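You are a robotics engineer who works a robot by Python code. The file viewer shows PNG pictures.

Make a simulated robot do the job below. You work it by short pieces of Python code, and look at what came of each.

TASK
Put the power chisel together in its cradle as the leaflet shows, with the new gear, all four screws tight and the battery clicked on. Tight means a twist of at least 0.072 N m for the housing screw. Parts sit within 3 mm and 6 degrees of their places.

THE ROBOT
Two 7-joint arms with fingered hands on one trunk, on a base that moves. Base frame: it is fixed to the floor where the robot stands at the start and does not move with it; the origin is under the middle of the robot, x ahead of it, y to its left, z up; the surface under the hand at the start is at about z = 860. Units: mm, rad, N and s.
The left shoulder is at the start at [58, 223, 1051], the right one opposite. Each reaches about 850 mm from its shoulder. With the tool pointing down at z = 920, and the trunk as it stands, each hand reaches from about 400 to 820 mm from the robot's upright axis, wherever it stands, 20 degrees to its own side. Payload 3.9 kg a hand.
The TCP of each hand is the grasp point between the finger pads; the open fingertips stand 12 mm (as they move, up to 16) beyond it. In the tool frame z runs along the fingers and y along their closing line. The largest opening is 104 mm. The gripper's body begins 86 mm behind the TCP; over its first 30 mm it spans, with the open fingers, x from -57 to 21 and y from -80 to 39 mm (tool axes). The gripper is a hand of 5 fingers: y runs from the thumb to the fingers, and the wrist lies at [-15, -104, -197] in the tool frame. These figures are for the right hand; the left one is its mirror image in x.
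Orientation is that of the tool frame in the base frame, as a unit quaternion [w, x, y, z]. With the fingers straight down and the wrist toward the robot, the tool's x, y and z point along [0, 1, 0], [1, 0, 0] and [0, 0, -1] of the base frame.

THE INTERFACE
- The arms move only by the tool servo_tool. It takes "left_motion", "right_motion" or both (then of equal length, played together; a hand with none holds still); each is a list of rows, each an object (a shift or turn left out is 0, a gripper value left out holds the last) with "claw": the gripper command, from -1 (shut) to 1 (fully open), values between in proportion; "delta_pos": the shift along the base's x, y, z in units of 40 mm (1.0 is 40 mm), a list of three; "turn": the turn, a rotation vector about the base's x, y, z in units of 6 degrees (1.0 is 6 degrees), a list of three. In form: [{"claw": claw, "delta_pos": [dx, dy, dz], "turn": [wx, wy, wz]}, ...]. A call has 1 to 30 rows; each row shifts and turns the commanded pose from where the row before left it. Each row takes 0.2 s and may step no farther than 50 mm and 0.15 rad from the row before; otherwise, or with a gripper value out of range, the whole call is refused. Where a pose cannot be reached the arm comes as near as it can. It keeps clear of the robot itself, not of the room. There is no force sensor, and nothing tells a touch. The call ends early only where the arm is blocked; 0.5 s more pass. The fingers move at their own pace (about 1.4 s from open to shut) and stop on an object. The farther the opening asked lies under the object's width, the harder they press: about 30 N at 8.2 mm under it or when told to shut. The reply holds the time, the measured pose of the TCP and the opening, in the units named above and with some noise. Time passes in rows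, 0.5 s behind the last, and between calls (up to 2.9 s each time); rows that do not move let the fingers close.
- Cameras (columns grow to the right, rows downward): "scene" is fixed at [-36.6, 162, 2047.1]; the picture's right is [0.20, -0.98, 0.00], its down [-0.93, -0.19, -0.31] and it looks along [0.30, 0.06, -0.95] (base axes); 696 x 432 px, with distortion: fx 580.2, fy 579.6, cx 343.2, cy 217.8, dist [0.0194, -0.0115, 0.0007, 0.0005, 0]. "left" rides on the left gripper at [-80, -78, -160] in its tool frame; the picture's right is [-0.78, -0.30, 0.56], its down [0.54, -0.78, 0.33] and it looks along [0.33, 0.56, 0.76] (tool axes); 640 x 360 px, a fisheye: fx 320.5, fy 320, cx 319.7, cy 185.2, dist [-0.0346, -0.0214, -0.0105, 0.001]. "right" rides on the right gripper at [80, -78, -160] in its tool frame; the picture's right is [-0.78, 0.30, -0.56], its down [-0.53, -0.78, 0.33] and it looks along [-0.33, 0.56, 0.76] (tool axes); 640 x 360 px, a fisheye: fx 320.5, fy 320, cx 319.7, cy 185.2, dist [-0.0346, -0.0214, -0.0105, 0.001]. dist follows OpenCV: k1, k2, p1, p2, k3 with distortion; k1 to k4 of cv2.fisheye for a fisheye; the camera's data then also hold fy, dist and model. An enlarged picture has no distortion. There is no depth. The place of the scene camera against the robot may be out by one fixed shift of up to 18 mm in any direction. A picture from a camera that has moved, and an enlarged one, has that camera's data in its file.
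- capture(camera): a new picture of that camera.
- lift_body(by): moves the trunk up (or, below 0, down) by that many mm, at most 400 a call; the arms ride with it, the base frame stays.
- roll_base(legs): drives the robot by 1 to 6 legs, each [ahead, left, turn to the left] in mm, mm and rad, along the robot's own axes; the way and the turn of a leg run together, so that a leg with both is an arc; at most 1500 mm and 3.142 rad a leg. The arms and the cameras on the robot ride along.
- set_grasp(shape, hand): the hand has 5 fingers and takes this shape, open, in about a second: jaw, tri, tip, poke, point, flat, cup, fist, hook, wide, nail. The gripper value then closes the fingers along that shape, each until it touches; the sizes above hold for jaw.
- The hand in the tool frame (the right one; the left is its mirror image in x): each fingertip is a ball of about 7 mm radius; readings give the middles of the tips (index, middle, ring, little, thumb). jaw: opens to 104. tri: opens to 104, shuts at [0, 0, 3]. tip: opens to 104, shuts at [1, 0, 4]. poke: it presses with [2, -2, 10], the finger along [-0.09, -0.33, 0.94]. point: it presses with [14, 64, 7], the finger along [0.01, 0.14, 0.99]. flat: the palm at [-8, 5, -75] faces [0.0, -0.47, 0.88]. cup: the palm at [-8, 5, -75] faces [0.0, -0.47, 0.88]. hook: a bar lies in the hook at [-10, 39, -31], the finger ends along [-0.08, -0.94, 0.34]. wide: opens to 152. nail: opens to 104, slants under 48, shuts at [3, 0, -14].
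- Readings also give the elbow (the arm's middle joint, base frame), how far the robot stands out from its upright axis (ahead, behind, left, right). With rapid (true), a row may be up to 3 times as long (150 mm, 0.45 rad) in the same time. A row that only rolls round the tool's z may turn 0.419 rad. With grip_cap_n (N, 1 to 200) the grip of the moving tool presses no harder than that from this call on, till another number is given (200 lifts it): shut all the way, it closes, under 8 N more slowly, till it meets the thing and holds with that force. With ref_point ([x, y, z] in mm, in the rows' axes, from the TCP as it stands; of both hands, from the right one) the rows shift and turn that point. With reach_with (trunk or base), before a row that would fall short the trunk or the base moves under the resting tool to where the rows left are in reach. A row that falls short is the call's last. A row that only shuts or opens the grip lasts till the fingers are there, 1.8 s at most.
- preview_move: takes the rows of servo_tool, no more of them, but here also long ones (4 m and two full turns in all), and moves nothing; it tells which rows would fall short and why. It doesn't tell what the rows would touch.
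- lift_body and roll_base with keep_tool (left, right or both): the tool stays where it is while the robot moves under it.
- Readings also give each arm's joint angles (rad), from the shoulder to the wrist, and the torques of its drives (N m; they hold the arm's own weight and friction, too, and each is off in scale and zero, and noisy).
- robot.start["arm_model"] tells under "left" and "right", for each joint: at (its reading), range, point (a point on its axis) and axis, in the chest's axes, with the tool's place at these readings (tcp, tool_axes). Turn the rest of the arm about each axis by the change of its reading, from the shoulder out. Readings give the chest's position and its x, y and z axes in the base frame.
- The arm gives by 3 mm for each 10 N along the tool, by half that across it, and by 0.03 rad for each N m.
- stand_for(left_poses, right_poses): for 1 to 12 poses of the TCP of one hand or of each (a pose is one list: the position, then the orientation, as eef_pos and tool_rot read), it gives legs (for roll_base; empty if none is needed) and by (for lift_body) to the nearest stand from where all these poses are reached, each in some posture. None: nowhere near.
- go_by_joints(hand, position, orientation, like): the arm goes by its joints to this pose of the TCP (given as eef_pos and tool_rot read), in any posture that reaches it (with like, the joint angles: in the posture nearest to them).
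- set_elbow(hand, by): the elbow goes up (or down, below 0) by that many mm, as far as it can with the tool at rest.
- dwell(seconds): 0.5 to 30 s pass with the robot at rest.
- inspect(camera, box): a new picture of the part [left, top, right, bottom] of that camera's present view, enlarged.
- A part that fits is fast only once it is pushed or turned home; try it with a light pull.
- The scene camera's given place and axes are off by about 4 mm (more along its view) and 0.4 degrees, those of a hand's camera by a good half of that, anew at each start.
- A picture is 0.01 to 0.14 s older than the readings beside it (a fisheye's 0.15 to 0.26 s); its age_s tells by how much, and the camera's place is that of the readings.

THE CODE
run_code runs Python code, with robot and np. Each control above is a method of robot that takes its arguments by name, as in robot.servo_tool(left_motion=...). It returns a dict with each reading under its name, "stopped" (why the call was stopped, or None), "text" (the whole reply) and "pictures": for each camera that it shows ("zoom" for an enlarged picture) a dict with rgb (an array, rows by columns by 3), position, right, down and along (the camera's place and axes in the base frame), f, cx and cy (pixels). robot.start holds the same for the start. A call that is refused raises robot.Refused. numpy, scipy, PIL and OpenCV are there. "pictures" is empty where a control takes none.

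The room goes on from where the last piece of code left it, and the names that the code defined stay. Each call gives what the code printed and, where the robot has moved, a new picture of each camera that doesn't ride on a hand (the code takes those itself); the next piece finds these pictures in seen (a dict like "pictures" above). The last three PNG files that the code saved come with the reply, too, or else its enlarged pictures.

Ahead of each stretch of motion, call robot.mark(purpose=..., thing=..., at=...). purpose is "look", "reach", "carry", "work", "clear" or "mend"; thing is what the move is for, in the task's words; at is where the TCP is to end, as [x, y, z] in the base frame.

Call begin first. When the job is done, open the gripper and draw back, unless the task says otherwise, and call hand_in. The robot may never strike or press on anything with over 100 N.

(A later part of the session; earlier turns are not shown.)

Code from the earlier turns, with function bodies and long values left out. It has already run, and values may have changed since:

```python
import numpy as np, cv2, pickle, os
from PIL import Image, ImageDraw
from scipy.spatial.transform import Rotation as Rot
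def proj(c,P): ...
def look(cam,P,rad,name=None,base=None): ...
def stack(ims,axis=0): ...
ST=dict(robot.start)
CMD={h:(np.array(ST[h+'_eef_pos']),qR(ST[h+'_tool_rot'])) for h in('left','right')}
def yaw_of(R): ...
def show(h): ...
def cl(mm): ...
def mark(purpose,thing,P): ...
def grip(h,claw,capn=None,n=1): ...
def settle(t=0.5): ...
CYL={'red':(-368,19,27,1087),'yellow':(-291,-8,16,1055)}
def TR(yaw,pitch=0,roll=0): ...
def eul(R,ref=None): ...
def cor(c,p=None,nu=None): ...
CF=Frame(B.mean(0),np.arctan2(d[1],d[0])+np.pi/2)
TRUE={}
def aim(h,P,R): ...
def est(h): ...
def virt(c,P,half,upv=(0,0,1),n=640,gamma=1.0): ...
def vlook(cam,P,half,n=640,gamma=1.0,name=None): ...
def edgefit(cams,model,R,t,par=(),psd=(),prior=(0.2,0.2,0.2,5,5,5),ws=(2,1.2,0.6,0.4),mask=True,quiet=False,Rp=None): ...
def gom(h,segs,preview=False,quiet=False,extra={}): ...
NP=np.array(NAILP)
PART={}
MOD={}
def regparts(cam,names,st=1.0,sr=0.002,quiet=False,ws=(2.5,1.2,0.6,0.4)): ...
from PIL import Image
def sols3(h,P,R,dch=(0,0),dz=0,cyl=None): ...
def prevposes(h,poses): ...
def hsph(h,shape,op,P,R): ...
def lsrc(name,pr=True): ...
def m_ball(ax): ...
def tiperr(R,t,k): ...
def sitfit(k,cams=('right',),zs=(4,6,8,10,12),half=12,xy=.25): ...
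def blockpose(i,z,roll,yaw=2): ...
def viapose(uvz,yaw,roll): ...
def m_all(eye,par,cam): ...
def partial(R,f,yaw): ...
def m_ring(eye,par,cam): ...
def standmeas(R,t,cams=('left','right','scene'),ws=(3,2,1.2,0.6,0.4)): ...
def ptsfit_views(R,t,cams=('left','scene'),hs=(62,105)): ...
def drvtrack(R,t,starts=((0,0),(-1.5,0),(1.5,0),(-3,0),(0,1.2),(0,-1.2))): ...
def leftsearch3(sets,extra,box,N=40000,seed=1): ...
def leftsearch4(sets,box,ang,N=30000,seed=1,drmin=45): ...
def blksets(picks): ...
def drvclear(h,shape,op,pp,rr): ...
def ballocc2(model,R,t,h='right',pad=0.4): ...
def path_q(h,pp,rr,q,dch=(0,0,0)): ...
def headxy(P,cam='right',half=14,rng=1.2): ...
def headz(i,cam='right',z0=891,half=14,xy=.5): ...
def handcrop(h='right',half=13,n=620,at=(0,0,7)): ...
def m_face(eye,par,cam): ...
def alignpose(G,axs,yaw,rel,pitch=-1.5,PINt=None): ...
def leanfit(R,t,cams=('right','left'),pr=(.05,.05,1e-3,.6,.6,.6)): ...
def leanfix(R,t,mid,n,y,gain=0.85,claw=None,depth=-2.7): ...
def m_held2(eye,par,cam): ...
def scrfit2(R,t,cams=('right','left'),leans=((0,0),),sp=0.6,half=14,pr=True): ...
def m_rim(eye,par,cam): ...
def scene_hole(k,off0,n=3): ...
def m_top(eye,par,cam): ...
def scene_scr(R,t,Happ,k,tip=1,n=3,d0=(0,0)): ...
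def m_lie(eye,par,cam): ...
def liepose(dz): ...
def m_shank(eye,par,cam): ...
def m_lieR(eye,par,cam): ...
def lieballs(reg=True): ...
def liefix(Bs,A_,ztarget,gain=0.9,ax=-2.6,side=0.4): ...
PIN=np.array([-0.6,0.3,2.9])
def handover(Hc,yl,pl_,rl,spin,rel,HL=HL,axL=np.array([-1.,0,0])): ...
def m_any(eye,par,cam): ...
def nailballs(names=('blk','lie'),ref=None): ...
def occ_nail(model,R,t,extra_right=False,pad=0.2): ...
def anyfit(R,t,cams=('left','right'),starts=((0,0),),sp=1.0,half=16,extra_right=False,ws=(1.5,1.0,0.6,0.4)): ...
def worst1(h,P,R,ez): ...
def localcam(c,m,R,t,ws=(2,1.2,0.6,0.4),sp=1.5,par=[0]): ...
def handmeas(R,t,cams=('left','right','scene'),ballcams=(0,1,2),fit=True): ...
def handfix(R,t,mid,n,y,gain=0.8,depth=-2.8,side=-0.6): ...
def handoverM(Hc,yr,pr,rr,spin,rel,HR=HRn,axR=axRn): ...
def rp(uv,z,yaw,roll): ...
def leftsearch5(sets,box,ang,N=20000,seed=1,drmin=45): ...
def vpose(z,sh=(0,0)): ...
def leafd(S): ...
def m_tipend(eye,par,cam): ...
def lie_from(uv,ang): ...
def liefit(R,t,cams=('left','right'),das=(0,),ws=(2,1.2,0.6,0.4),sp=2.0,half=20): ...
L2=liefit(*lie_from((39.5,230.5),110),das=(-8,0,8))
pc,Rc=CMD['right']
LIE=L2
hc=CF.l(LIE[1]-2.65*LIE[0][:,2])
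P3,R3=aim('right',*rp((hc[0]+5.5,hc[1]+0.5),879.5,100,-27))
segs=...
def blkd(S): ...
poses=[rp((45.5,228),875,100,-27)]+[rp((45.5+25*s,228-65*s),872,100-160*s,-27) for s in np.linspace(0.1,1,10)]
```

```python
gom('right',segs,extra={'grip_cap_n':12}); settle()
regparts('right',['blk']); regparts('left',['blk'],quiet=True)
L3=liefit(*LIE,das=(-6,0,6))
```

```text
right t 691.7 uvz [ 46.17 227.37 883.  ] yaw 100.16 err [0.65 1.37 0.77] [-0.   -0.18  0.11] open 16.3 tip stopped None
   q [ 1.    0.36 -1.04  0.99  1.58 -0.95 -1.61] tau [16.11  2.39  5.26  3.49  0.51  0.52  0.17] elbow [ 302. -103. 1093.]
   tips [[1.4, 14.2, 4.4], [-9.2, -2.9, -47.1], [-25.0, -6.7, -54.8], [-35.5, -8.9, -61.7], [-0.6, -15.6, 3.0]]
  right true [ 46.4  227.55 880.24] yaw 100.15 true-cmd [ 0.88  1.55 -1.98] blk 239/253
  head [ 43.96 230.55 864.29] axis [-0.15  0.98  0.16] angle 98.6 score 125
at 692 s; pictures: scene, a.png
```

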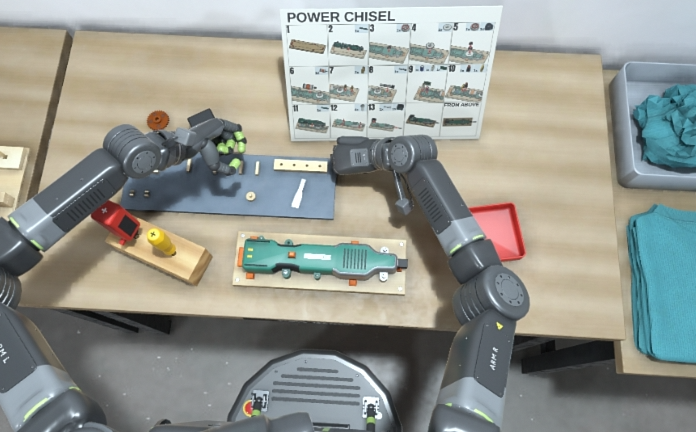

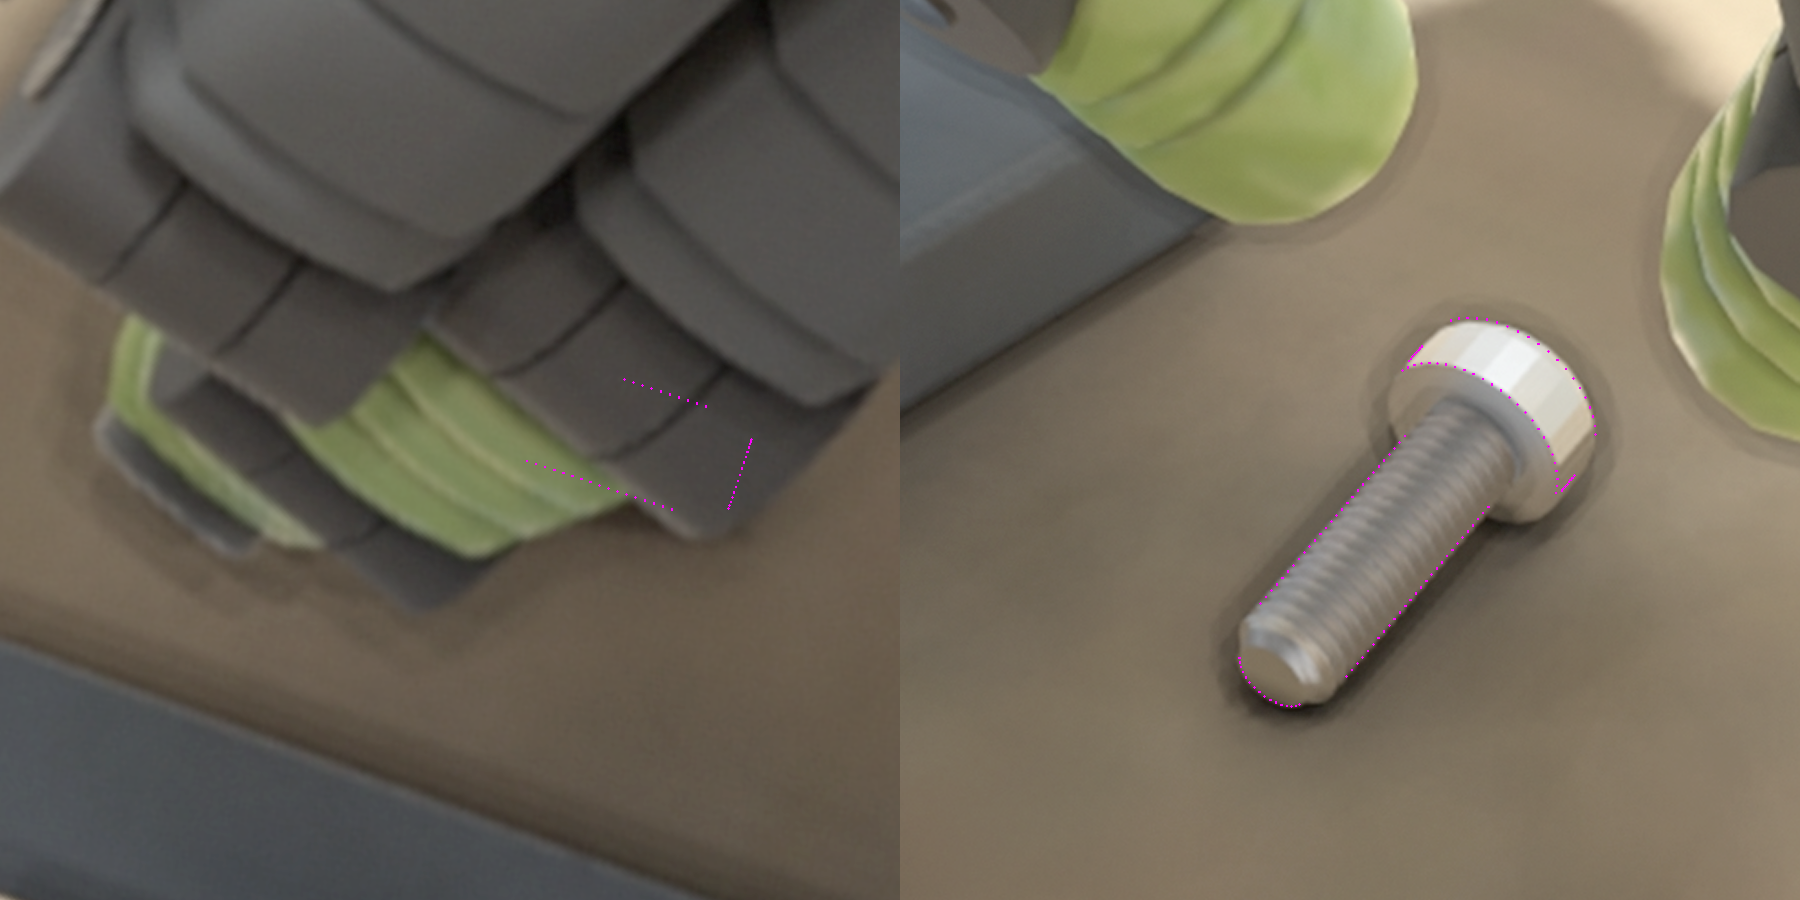

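```python
LIE=L3; MOD['lie']=m_any; PART['lie']=(LIE[0],LIE[1],[0])
def headballs(cams=('right',),save=True):
    pe_,Re_=est('right'); F=np.array(ST['right_fingertips']); cs=[cor(look(c,pe_+Re_@PIN,30)) for c in cams]; Bs=[]; AX=([0,-0.4,0.9],[0,0.22,0.97])
    for f,ax,r in zip((F[0],F[4]),AX,(7.0,7.8)):
        _,tb,_=edgefit(cs,m_ball(Re_@np.array(ax)),np.eye(3),pe_+Re_@(f-[0.7,0,0]),[r],psd=[.01],prior=(1e-5,1e-5,1e-5,0.6,0.6,0.6),ws=(2,1.2,0.6),mask=False,quiet=True); Bs.append(tb)
    R,t=LIE; yl=np.cross([0,0,1],R[:,2]); yl/=np.linalg.norm(yl); A_=np.c_[R[:,2],yl,np.cross(R[:,2],yl)]
    for nm,b,f in zip(('index','thumb'),Bs,(F[0],F[4])): print('  ',nm,'axial, side, up',A_.T@(b-t),'by reading',A_.T@(pe_+Re_@(f-[0.7,0,0])-t),'uvz',CF.l(b),'tool',Re_.T@(b-pe_),'read',f)
    ims=[]
    for c in cs:
        v=virt(c,(Bs[0]+Bs[1])/2,26,n=900,gamma=0.7); I=Image.fromarray(v['rgb']); d=ImageDraw.Draw(I)
        for tb,ax,r in zip(Bs,AX,(7.0,7.8)):
            for x,y_ in proj(v,m_ball(Re_@np.array(ax))(c['position']-tb,[r],'')[0]['P']+tb): d.ellipse([x-1,y_-1,x+1,y_+1],fill=(255,0,255))
        for e in m_any(R.T@(c['position']-t),[0],c['cam']):
            for x,y_ in proj(v,e['P']@R.T+t): d.ellipse([x-1,y_-1,x+1,y_+1],fill=(255,0,255))
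        ims.append(I)
    stack(ims,1).save('a.png'); return Bs,A_
Bs,A_=headballs()
```

```text
index axial, side, up [ 0.32 13.32 13.39] by reading [-0.42 12.35 12.24] uvz [ 31.06 226.78 877.56] tool [-0.37 15.18  3.56] read [ 1.4 14.2  4.4]
   thumb axial, side, up [  1.21 -16.54  13.54] by reading [  1.74 -17.45  13.42] uvz [ 60.45 232.09 877.85] tool [ -0.84 -14.68   2.76] read [ -0.6 -15.6   3. ]
at 692 s; pictures: a.png
```

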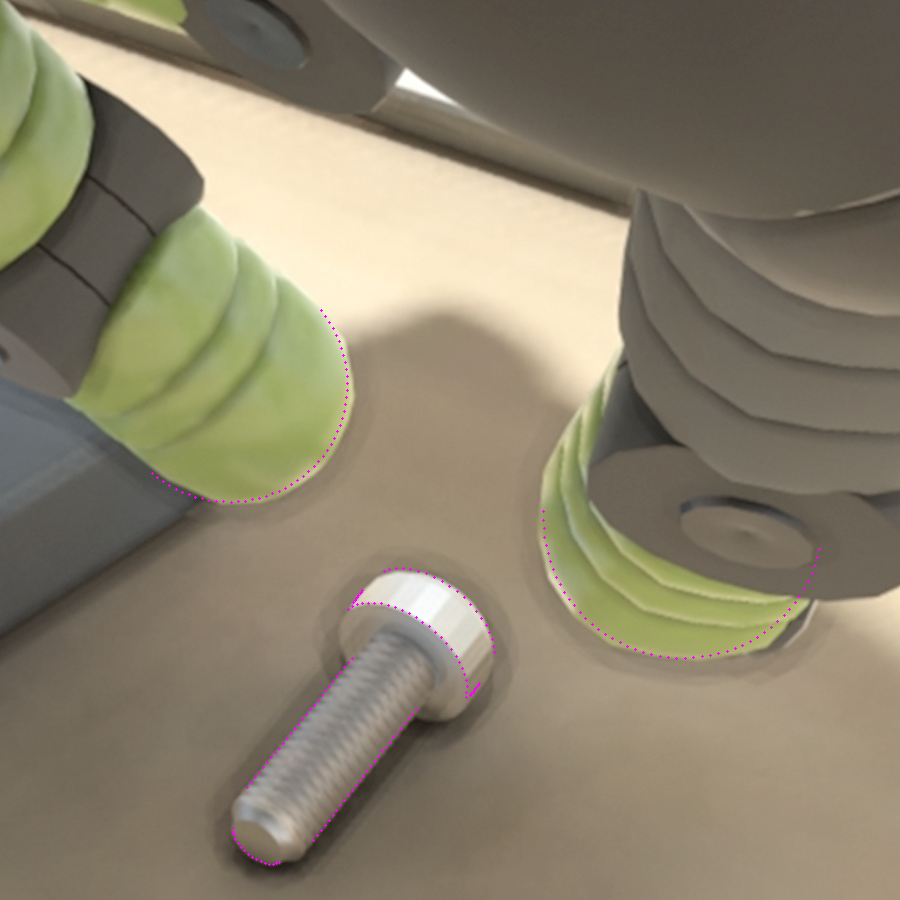

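```python
pc,Rc=CMD['right']; hz=np.array([1,1,0]); P1=pc-1.3*A_[:,0]*hz+0.6*A_[:,1]*hz+[0,0,-3]; P2=P1+[0,0,-6.3]
mark('mend','housing screw',P2)
gom('right',[([(P1,Rc)],dict(n=1)),([(P2,Rc)],dict(n=3,ease=False))]); settle()
regparts('right',['blk','lie'])
Bs,A_=headballs()
```

```text
right t 693.3 uvz [ 44.18 224.73 874.  ] yaw 100.16 err [-0.94  0.08  1.07] [-0.   -0.18  0.11] open 16.3 tip stopped None
   q [ 0.99  0.35 -1.03  0.97  1.58 -0.94 -1.63] tau [16.44  1.83  5.4   3.55  0.57  0.51  0.14] elbow [ 298. -104. 1089.]
   tips [[1.4, 14.2, 4.4], [-9.2, -2.9, -47.1], [-25.0, -6.7, -54.8], [-35.5, -8.9, -61.7], [-0.6, -15.6, 3.0]]
  right true [ 45.58 226.47 871.03] yaw 100.20 true-cmd [ 0.46  1.83 -1.89] blk 212/229 lie 132/134
   index axial, side, up [-2.02 14.24  4.53] by reading [-2.83 13.33  3.3 ] uvz [ 30.28 225.75 868.44] tool [-0.46 15.13  3.51] read [ 1.4 14.2  4.4]
   thumb axial, side, up [ -1.1  -15.52   4.62] by reading [ -0.64 -16.47   4.47] uvz [ 59.57 231.08 868.67] tool [ -0.92 -14.63   2.75] read [ -0.6 -15.6   3. ]
at 694 s; pictures: scene, a.png
```

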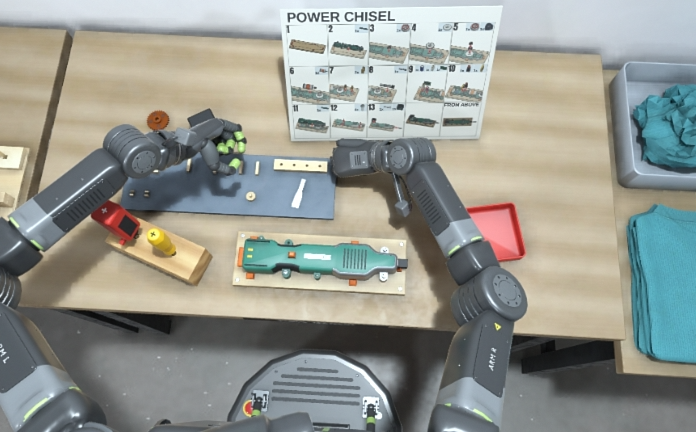

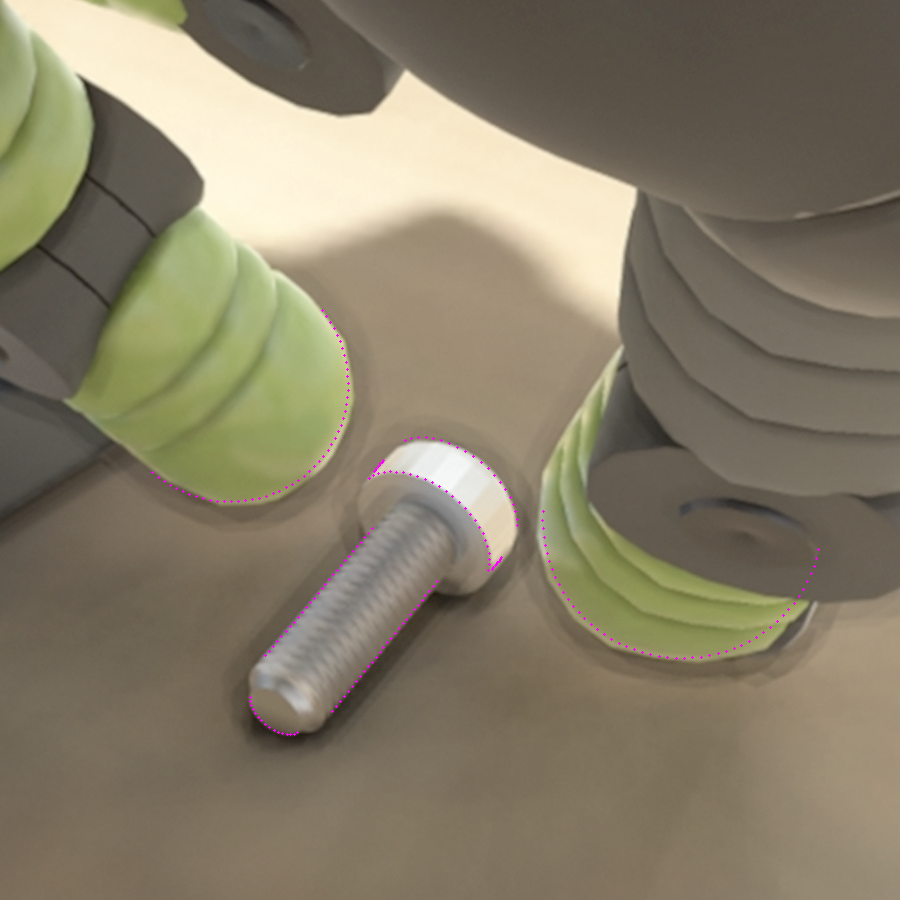

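```python
pc,Rc=CMD['right']; P2=pc-0.6*A_[:,0]*hz-0.3*A_[:,1]*hz+[0,0,-2.6]
gom('right',[([(P2,Rc)],dict(n=2,ease=False))]); settle(); show('right')
regparts('right',['blk','lie'])
Bs,A_=headballs()
```

```text
right t 694.6 uvz [ 44.66 225.26 872.3 ] yaw 100.03 err [-0.85  1.16  1.97] [ 0.14 -0.26 -0.02] open 16.3 tip stopped None
   q [ 0.99  0.35 -1.03  0.97  1.57 -0.94 -1.63] tau [15.48  1.47  4.01  3.24  0.29  0.35  0.14] elbow [ 294. -107. 1087.]
   tips [[1.4, 14.2, 4.4], [-9.2, -2.9, -47.1], [-25.0, -6.7, -54.8], [-35.5, -8.9, -61.7], [-0.9, -15.2, 2.9]]
right t 695.1 uvz [ 44.52 224.98 872.6 ] yaw 100.12 err [-0.99  0.88  2.27] [ 0.14 -0.4   0.07] open 15.0 tip stopped None
   q [ 0.99  0.35 -1.03  0.98  1.57 -0.94 -1.63] tau [15.04  1.27  4.31  2.14  0.29  0.38  0.14] elbow [ 294. -107. 1087.]
   tips [[1.4, 14.2, 4.4], [-9.2, -2.9, -47.1], [-25.0, -6.7, -54.8], [-35.5, -8.9, -61.7], [-0.9, -15.2, 2.9]]
  right true [ 45.18 225.78 870.29] yaw 100.23 true-cmd [-0.33  1.68 -0.04] blk 213/228 lie 131/134
   index axial, side, up [-2.83 14.76  3.86] by reading [-3.57 13.83  2.67] uvz [ 29.87 224.98 867.66] tool [-0.38 15.15  3.52] read [ 1.4 14.2  4.4]
   thumb axial, side, up [ -1.03 -15.68   4.11] by reading [ -1.12 -15.57   4.03] uvz [ 59.71 231.25 868.19] tool [ -1.71 -15.31   2.84] read [ -0.9 -15.2   2.9]
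at 695 s; pictures: scene, a.png
```

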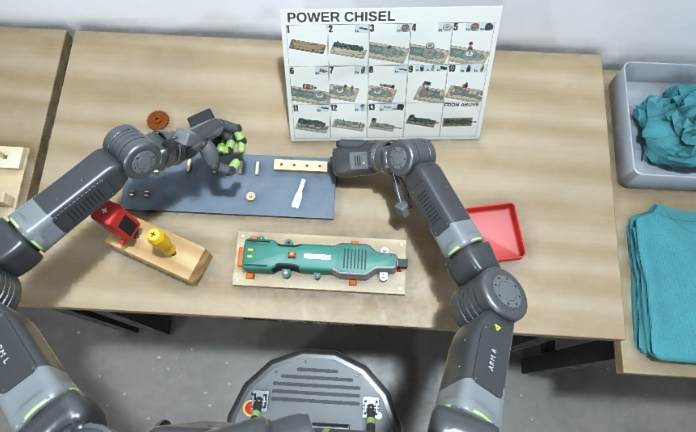

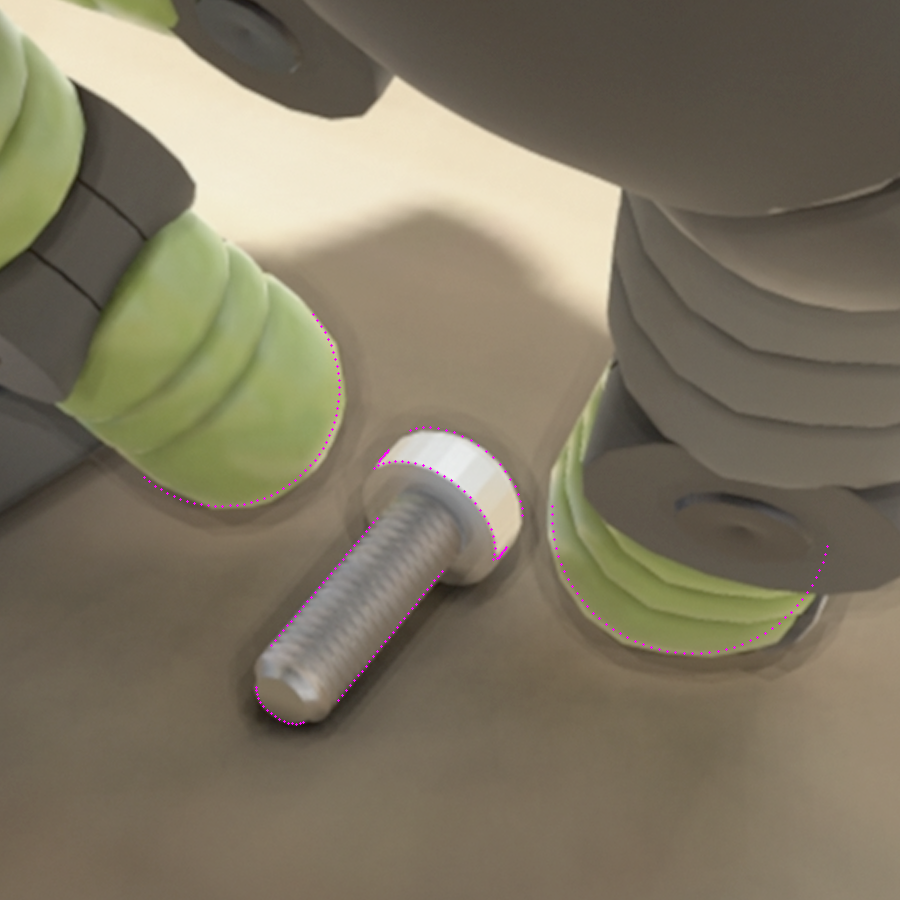

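```python
mark('mend','housing screw',CMD['right'][0])
grip('right',cl(8.3),12); 
regparts('right',['blk']); L4=liefit(*LIE,cams=('right',),das=(0,),ws=(1.5,1.0,0.6,0.4)); LIE=L4; Bs,A_=headballs()
```

```text
right t 696.4 uvz [ 43.89 226.28 870.9 ] yaw 100.19 err [-1.61  2.18  0.57] [-0.11 -0.07  0.14] open 8.9 tip stopped None
   q [ 0.99  0.35 -1.03  0.97  1.58 -0.94 -1.64] tau [15.25  1.9   4.38  3.2   0.23  0.47  0.18] elbow [ 291. -103. 1086.]
   tips [[1.7, 5.9, 2.4], [-8.0, -3.3, -54.3], [-24.5, -5.8, -61.5], [-36.1, -7.5, -67.2], [1.1, -6.1, 1.2]]
  right true [ 45.27 225.94 869.73] yaw 100.25 true-cmd [-0.24  1.84 -0.6 ] blk 215/234
  head [ 43.8  230.48 864.32] axis [-0.03  0.99  0.15] angle 91.8 score 36
   index axial, side, up [-4.69  5.93  4.77] by reading [-4.76  4.6   3.71] uvz [ 38.04 224.94 868.33] tool [0.43 7.25 1.53] read [1.7 5.9 2.4]
   thumb axial, side, up [-2.17 -6.85  5.43] by reading [-2.87 -7.3   4.5 ] uvz [ 50.75 227.74 869.36] tool [-0.6  -5.72  0.57] read [ 1.1 -6.1  1.2]
at 696 s; pictures: scene, a.png
```

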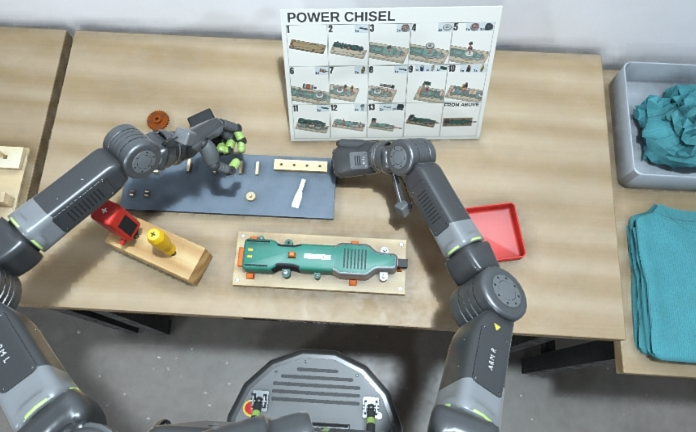

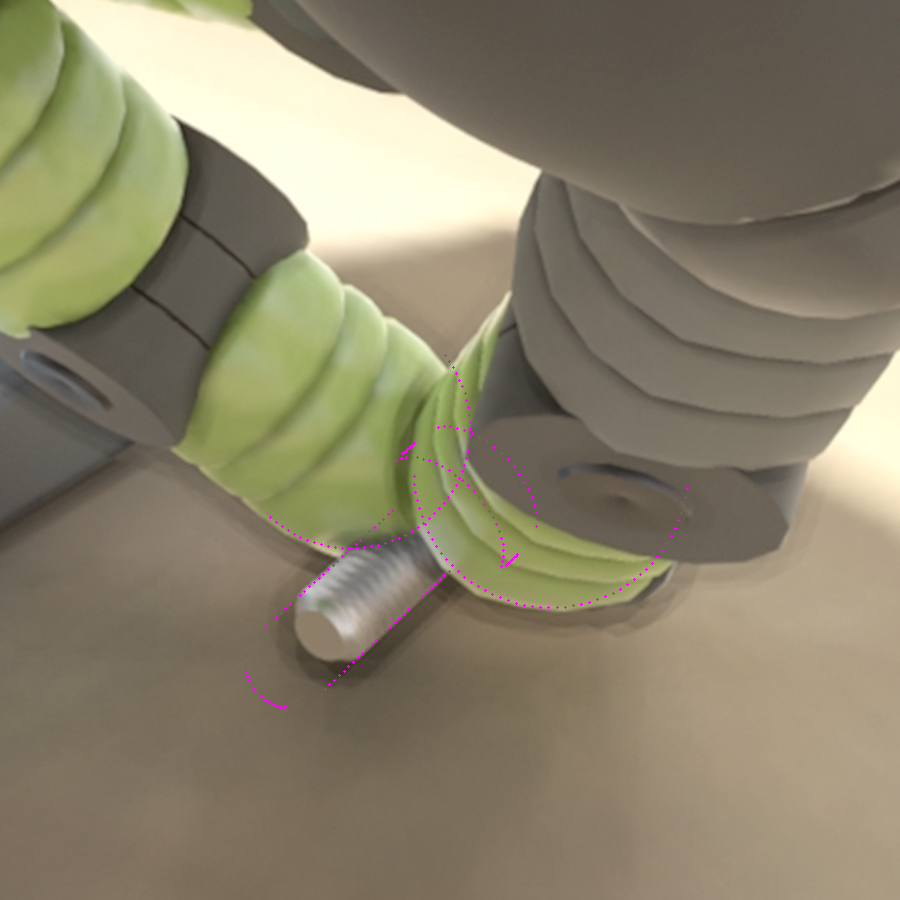

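```python
regparts('left',['blk'],quiet=True)
L4=liefit(*lie_from((44,234.5),92),das=(-6,0,6)); 
pe_,Re_=est('right'); Pm=pe_+Re_@PIN
v=vlook('scene',Pm,40,n=700,gamma=0.8); Image.fromarray(v['rgb']).save('b.png'); show('right')
```

```text
head [ 43.51 235.58 864.45] axis [0.01 0.99 0.17] angle 89.7 score 42
right t 696.4 uvz [ 43.89 226.28 870.9 ] yaw 100.19 err [-1.61  2.18  0.57] [-0.11 -0.07  0.14] open 8.9 tip stopped None
   q [ 0.99  0.35 -1.03  0.97  1.58 -0.94 -1.64] tau [15.25  1.9   4.38  3.2   0.23  0.47  0.18] elbow [ 291. -103. 1086.]
   tips [[1.7, 5.9, 2.4], [-8.0, -3.3, -54.3], [-24.5, -5.8, -61.5], [-36.1, -7.5, -67.2], [1.1, -6.1, 1.2]]
at 696 s; pictures: a.png, b.png
```

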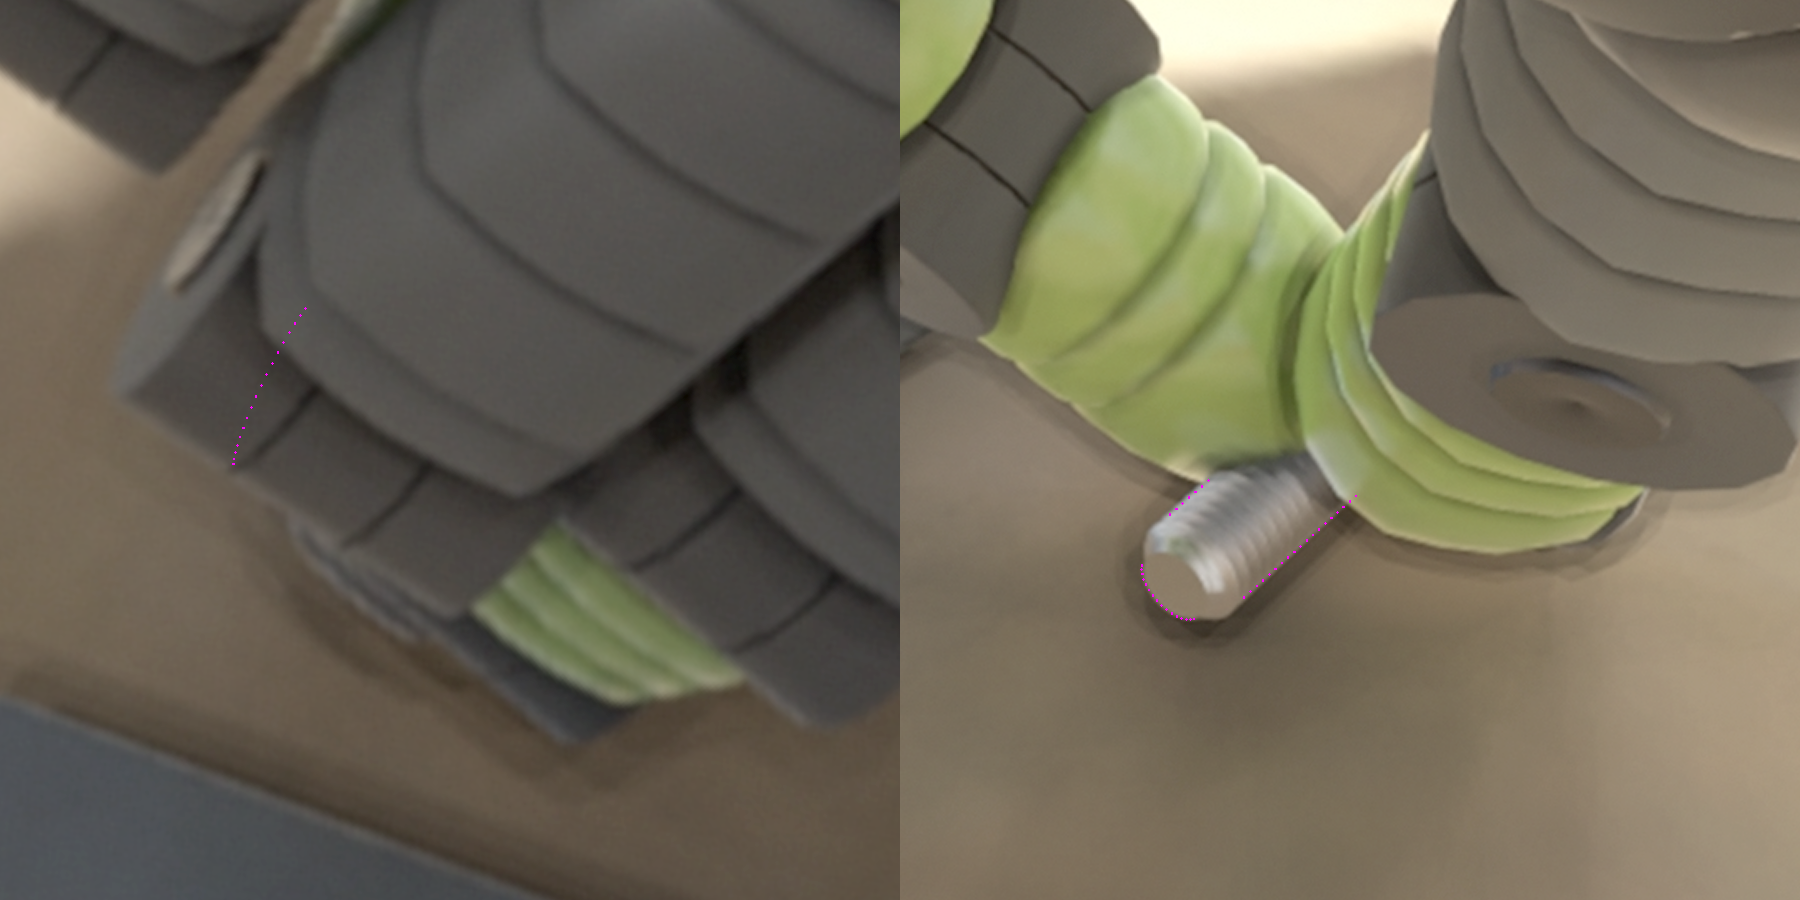

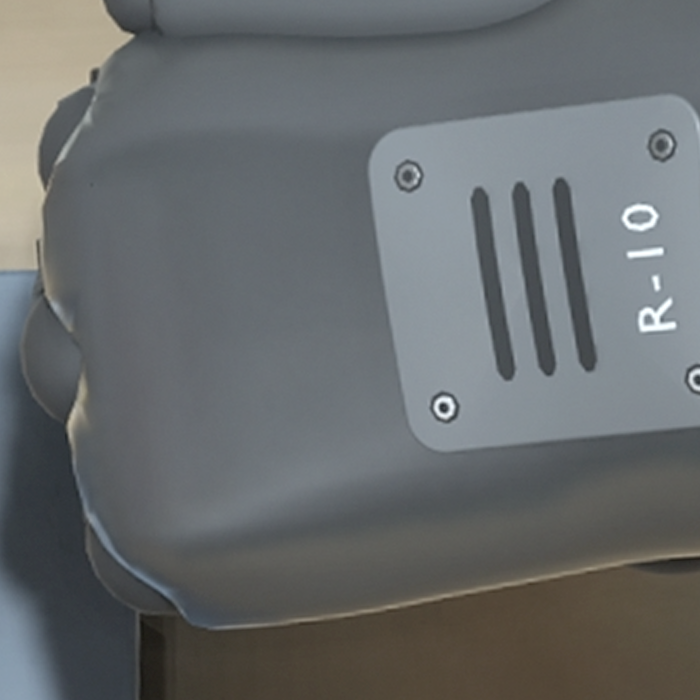

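```python
VP=np.array([0.2,0.3,1.5]); pc,Rc=CMD['right']; pe_,Re_=est('right'); V0=CF.l(pe_+Re_@VP); print(V0)
VC=V0[:2]+14.8*np.array([np.sin(np.pi/4),-np.cos(np.pi/4)]); RC0=Rc.copy(); VPc=pc+Rc@VP
def towpose(th,dz=0,extra=(0,0)):
    "th: how far the screw has been turned clockwise"
    an=np.radians(135-th); V=VC+14.8*np.array([np.cos(an),np.sin(an)])+np.array(extra); dy=th+min(th/35,1)*7
    R=Rot.from_rotvec([0,0,-np.radians(dy)]).as_matrix()@RC0; return VPc+CF.R@np.r_[V-V0[:2],dz]-R@VP,R
for th in (0,35,70,100,130):
    P,R=towpose(th); S=hsph('right','tip',0,P,R); print(th,CF.l(P),yaw_of(R),'leaf %.0f'%leafd(S))
prevposes('right',[towpose(th) for th in range(10,131,10)])
print(sols3('left',CF.w([73,214,867])-TR(-40,0,0)@NP,TR(-40,0,0)))
```

```text
[ 44.85 226.37 868.3 ]
0 [ 45.51 224.1  870.33] 100.04863403705214 leaf 50
35 [ 53.   228.04 870.33] 58.04863403705213 leaf 43
70 [ 61.48 226.98 870.33] 23.048634037052143 leaf 38
100 [ 67.14 222.29 870.33] -6.9513659629478575 leaf 36
130 [ 69.69 215.39 870.33] -36.95136596294787 leaf 41
every row is in reach
right fingertips at the last pose, as now bent (base frame): [[452.0, 236.0, 868.0], [451.0, 255.0, 922.0], [442.0, 246.0, 936.0], [438.0, 240.0, 947.0], [442.0, 241.0, 869.0]]
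m 0.35 clr 18 elbow [-206.  -61. 1151.] q [ 1.3 -0.1 -1.8  0.7  1.3 -0.6  0.2]
at 696 s; pictures: scene
```

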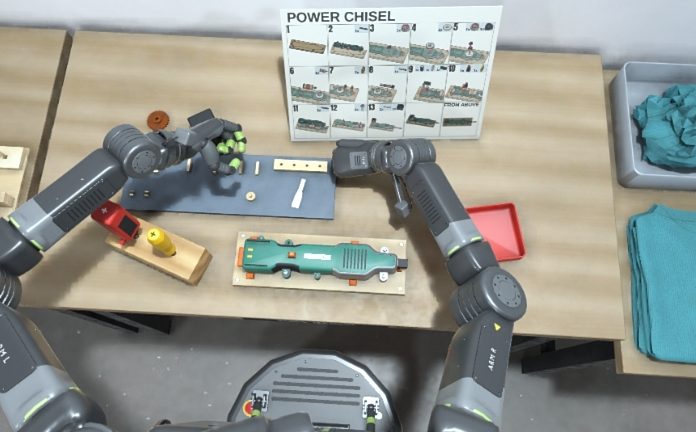

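```python
print(CYL); print(ST['left_joint angles'])
for uv in ((73,214),(75,195),(80,170),(65,180),(60,140)):
    for yaw in (-20,-40,-60,-80):
        R=TR(yaw,0,0); print(uv,yaw,sols3('left',CF.w([uv[0],uv[1],867])-R@NP,R))
```

```text
{'red': (-370, 21, 27, 1087), 'yellow': (-291, -8, 16, 1055)}
[1.384, 0.859, -1.51, 1.562, 1.709, -0.719, 0.724]
(73, 214) -20 m 0.33 clr 17 elbow [-200.  -66. 1137.] q [ 1.2 -0.1 -1.6  0.8  0.9 -0.8  0.8]
(73, 214) -40 m 0.35 clr 18 elbow [-206.  -61. 1151.] q [ 1.3 -0.1 -1.8  0.7  1.3 -0.6  0.2]
(73, 214) -60 m 0.27 clr 24 elbow [-180.  -69. 1140.] q [ 1.2 -0.1 -1.6  0.5  1.7 -0.7 -0.6]
(73, 214) -80 none
(75, 195) -20 m 0.37 clr 33 elbow [-215.  -70. 1124.] q [ 1.2 -0.  -1.6  0.9  0.7 -0.9  0.9]
(75, 195) -40 m 0.41 clr 35 elbow [-226.  -67. 1128.] q [ 1.2  0.  -1.6  0.9  1.1 -0.7  0.3]
(75, 195) -60 m 0.36 clr 40 elbow [-211.  -66. 1133.] q [ 1.2 -0.  -1.6  0.7  1.6 -0.7 -0.4]
(75, 195) -80 none
(80, 170) -20 m 0.41 clr 34 elbow [-227.  -74. 1113.] q [ 1.1  0.  -1.5  1.1  0.6 -1.   1. ]
(80, 170) -40 m 0.45 clr 37 elbow [-240.  -64. 1134.] q [ 1.2  0.  -1.7  1.   1.  -0.7  0.5]
(80, 170) -60 m 0.43 clr 37 elbow [-234.  -67. 1129.] q [ 1.2  0.  -1.6  0.9  1.4 -0.7 -0.2]
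(80, 170) -80 m 0.31 clr 65 elbow [-196.  -66. 1139.] q [ 1.2 -0.1 -1.6  0.6  1.9 -0.8 -1. ]
(65, 180) -20 m 0.44 clr 36 elbow [-236.  -67. 1128.] q [ 1.2  0.  -1.6  1.1  0.7 -0.9  1. ]
(65, 180) -40 m 0.47 clr 39 elbow [-247.  -62. 1140.] q [ 1.2  0.1 -1.7  1.   1.1 -0.7  0.5]
(65, 180) -60 m 0.45 clr 41 elbow [-239.  -63. 1139.] q [ 1.2  0.  -1.6  0.9  1.5 -0.7 -0.3]
(65, 180) -80 m 0.32 clr 62 elbow [-196.  -67. 1138.] q [ 1.2 -0.1 -1.5  0.5  1.9 -0.9 -1. ]
(60, 140) -20 m 0.50 clr 42 elbow [-258.  -60. 1148.] q [ 1.3  0.1 -1.8  1.3  0.7 -0.9  1.2]
(60, 140) -40 m 0.55 clr 48 elbow [-273.  -57. 1159.] q [ 1.3  0.1 -1.8  1.3  0.9 -0.7  0.8]
(60, 140) -60 m 0.55 clr 47 elbow [-273.  -57. 1160.] q [ 1.3  0.1 -1.8  1.1  1.4 -0.6 -0. ]
(60, 140) -80 m 0.49 clr 39 elbow [-254.  -61. 1144.] q [ 1.2  0.1 -1.7  0.9 -1.3  0.7  2.4]
at 696 s; pictures: none, as the robot has not moved
```

```python
mark('mend','housing screw',towpose(130)[0])
gom('right',[([towpose(th) for th in (8,16,24,32,40)],dict(n=7))]); settle()
regparts('right',['blk']); regparts('left',['blk'],quiet=True)
def vguess(ang,ax=9.3):
    pe_,Re_=est('right'); V=CF.l(pe_+Re_@VP); print('   V',V); return lie_from(V[:2]+ax*np.array([np.cos(np.radians(ang)),np.sin(np.radians(ang))]),ang)
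L4=liefit(*vguess(55),das=(-10,0,10))
```

```text
right t 698.3 uvz [ 53.57 229.65 873.7 ] yaw 53.26 err [-0.66  1.44  3.37] [0.05 0.4  0.22] open 8.5 tip stopped None
   q [ 0.9   0.36 -1.09  1.31  0.55 -0.85 -0.15] tau [13.84  1.9   4.44  3.26 -0.43  0.17  0.16] elbow [ 300. -123. 1064.]
   tips [[1.3, 9.8, 3.9], [-7.5, -3.9, -48.7], [-25.0, -7.3, -56.2], [-35.7, -7.7, -62.6], [-0.8, -9.2, 3.6]]
  right true [ 53.82 230.28 870.27] yaw 53.11 true-cmd [-0.41  2.07 -0.06] blk 228/242
   V [ 53.85 230.88 868.85]
  head [ 58.42 239.72 863.78] axis [0.32 0.93 0.16] angle 71.1 score 105
at 699 s; pictures: scene, a.png
```

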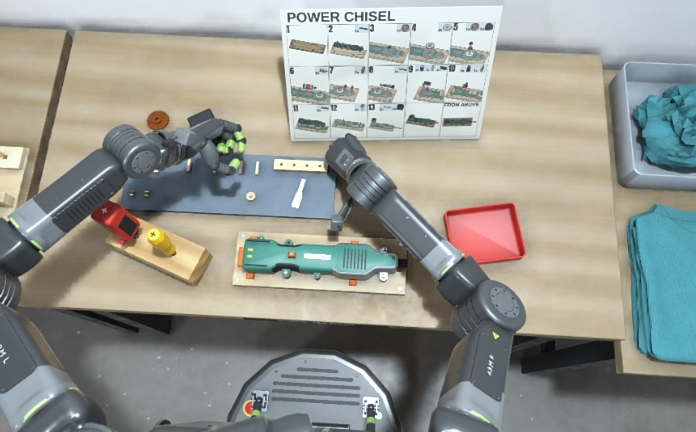

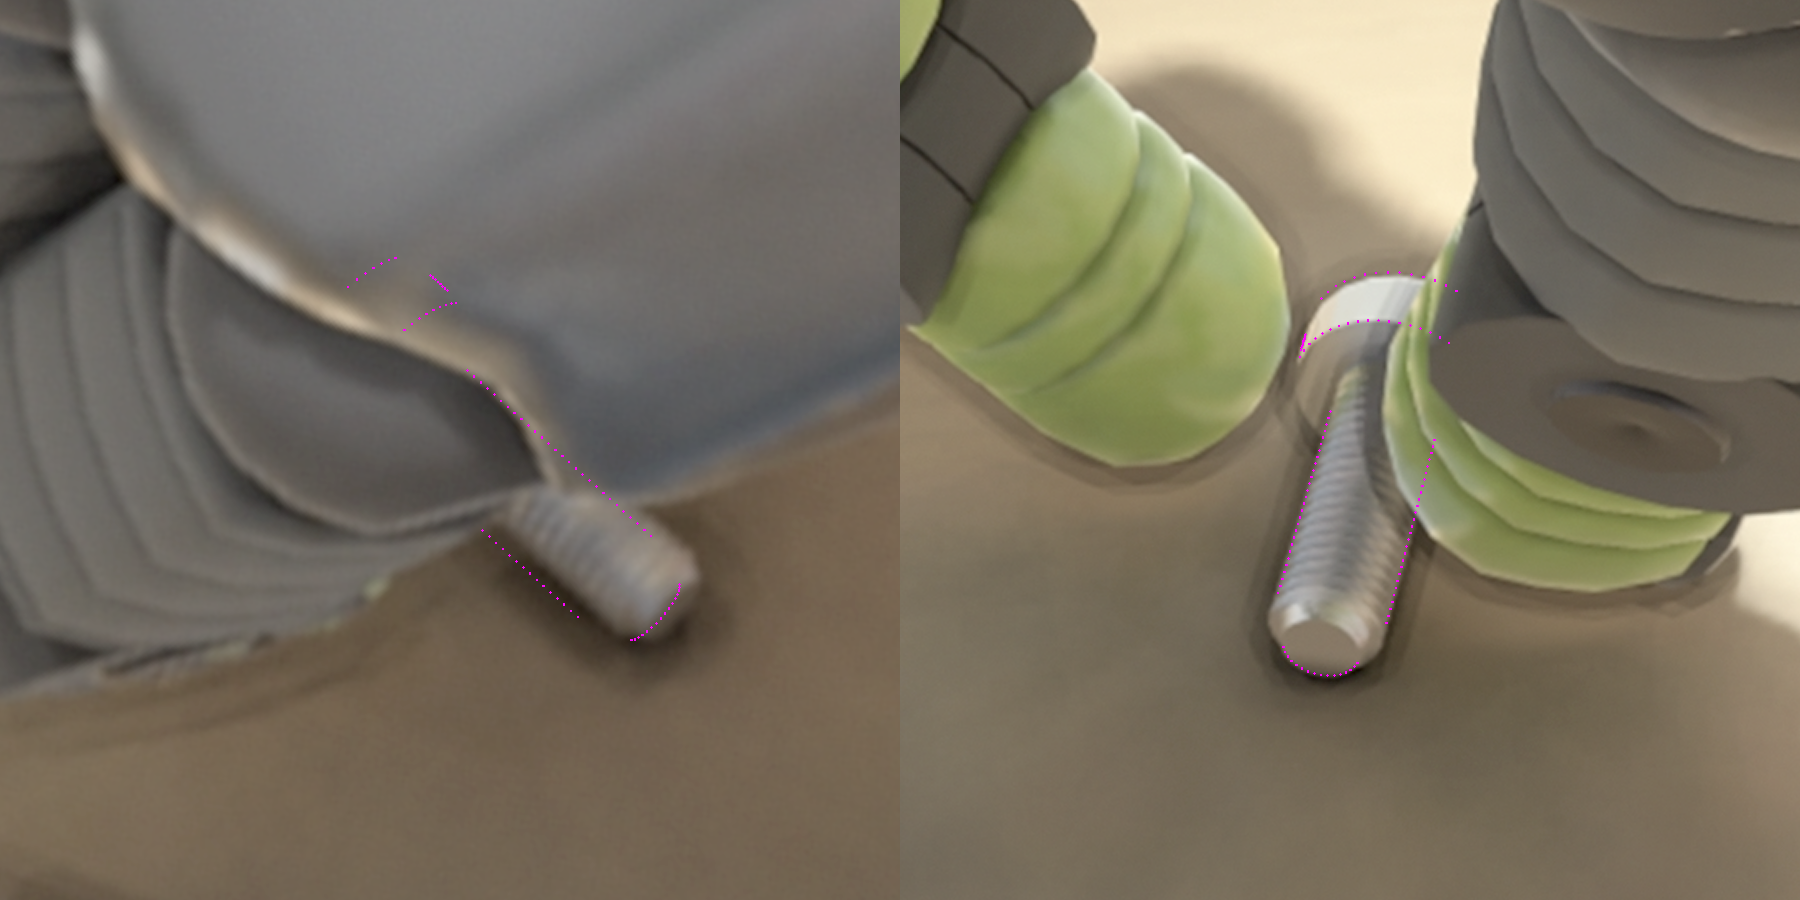

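```python
LIE=L4
def arcpose(ang,APX,rad,z,yaw=None):
    V=np.array(APX)+rad*np.array([np.cos(np.radians(ang)),np.sin(np.radians(ang))]); R=TR(ang if yaw is None else yaw,-1.5,-27); d,dR=TRUE['right']; Rc=dR.T@R
    P=CF.w([V[0],V[1],868])-R@VP-d; P[2]=z; return P,Rc
zc=CMD['right'][0][2]+1.6; APX=(47.4,207.5)
wp=[arcpose(ang,APX,24.3+(71-ang)*0.04,zc,yaw=min(ang,53-(71-ang)*0.55)) for ang in (63,55,47,39,31)]
print([ (CF.l(p).round(1),round(yaw_of(r))) for p,r in wp])
mark('mend','housing screw',wp[-1][0])
gom('right',[(wp,dict(n=8))]); settle()
regparts('right',['blk']); regparts('left',['blk'],quiet=True)
L4=liefit(*vguess(33,9.8),das=(-10,0,10))
```

```text
[(array([ 58.9, 226.8, 871.9]), 49), (array([ 62. , 225.3, 871.9]), 44), (array([ 64.9, 223.3, 871.9]), 40), (array([ 67.5, 221. , 871.9]), 35), (array([ 69.8, 218.2, 871.9]), 31)]
right t 700.6 uvz [ 69.28 219.42 872.1 ] yaw 31.17 err [-0.48  1.2   0.17] [-0.22  0.08  0.24] open 8.5 tip stopped None
   q [ 0.83  0.28 -1.02  1.35  0.2  -1.12  0.26] tau [15.19  0.29  4.76  3.36 -0.69  0.38  0.03] elbow [ 275. -129. 1046.]
   tips [[1.4, 11.4, 3.9], [-7.5, -3.9, -48.7], [-25.0, -7.3, -56.2], [-35.7, -7.7, -62.6], [-0.2, -11.4, 2.5]]
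  right true [ 70.8  220.41 870.38] yaw 31.13 true-cmd [ 1.05  2.19 -1.54] blk 201/201
   V [ 71.06 220.96 868.96]
  head [ 76.57 224.31 864.36] axis [0.88 0.45 0.17] angle 26.9 score 140
at 701 s; pictures: scene, a.png
```

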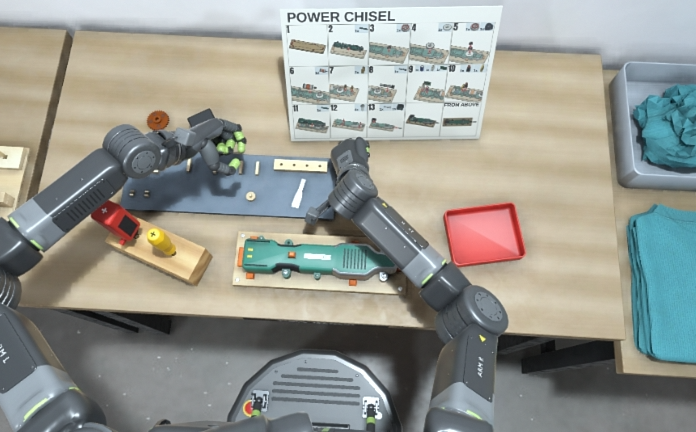

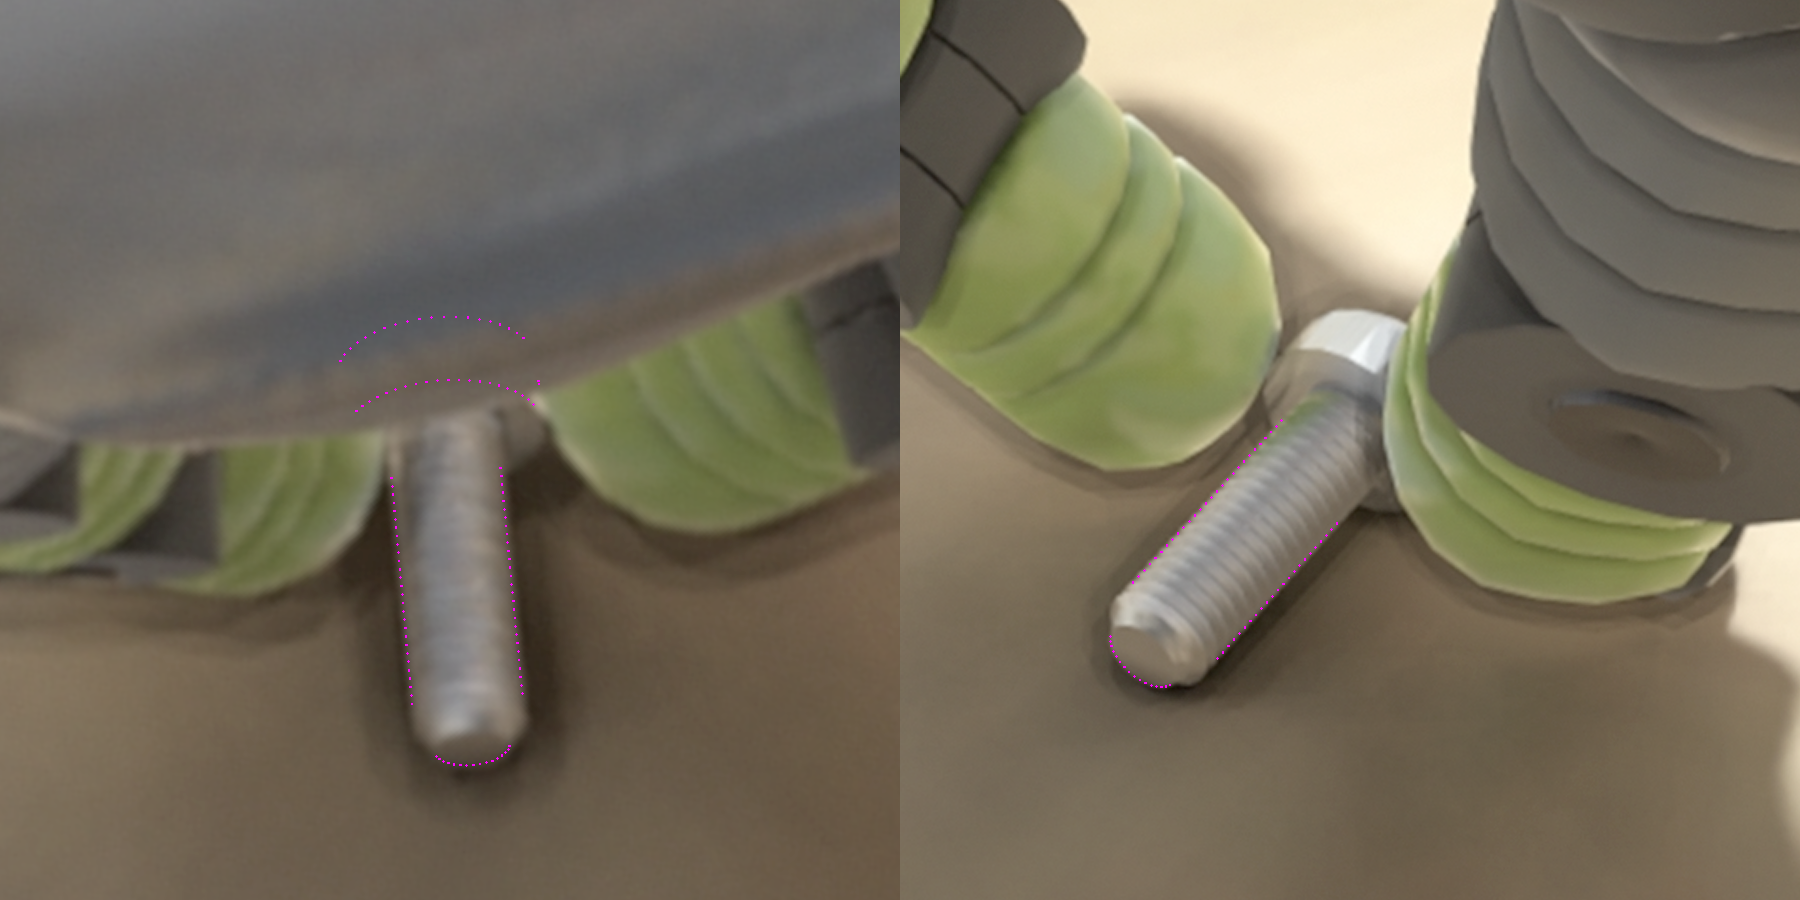

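```python
LIE=L4; APX=(48.3,210.0); zc=CMD['right'][0][2]
wp=[arcpose(ang,APX,25.4,zc,yaw=ang+3) for ang in np.linspace(19,-29,7)]
mark('mend','housing screw',wp[-1][0])
gom('right',[(wp,dict(n=11))]); settle()
regparts('right',['blk']); regparts('left',['blk'],quiet=True)
L4=liefit(*vguess(-30,6.4),das=(-10,0,10))
```

```text
right t 703.6 uvz [ 67.79 195.59 872.2 ] yaw -26.21 err [-1.08  0.18  0.27] [-0.35 -0.31 -0.02] open 9.3 tip stopped None
   q [ 0.99 -0.09 -1.06  0.83 -0.01 -1.68  1.05] tau [15.7  -1.86  2.6   3.82 -0.72 -0.08  0.16] elbow [ 155.  -97. 1076.]
   tips [[1.4, 11.4, 3.9], [-8.7, -4.2, -47.6], [-25.1, -7.5, -54.5], [-36.3, -9.0, -62.5], [-0.7, -12.9, 3.2]]
  right true [ 69.41 196.44 870.46] yaw -26.06 true-cmd [ 0.54  1.03 -1.46] blk 201/215
   V [ 70.01 196.52 869.04]
  head [ 74.41 191.85 863.95] axis [ 0.78 -0.6   0.17] angle -37.6 score 96
at 704 s; pictures: scene, a.png
```

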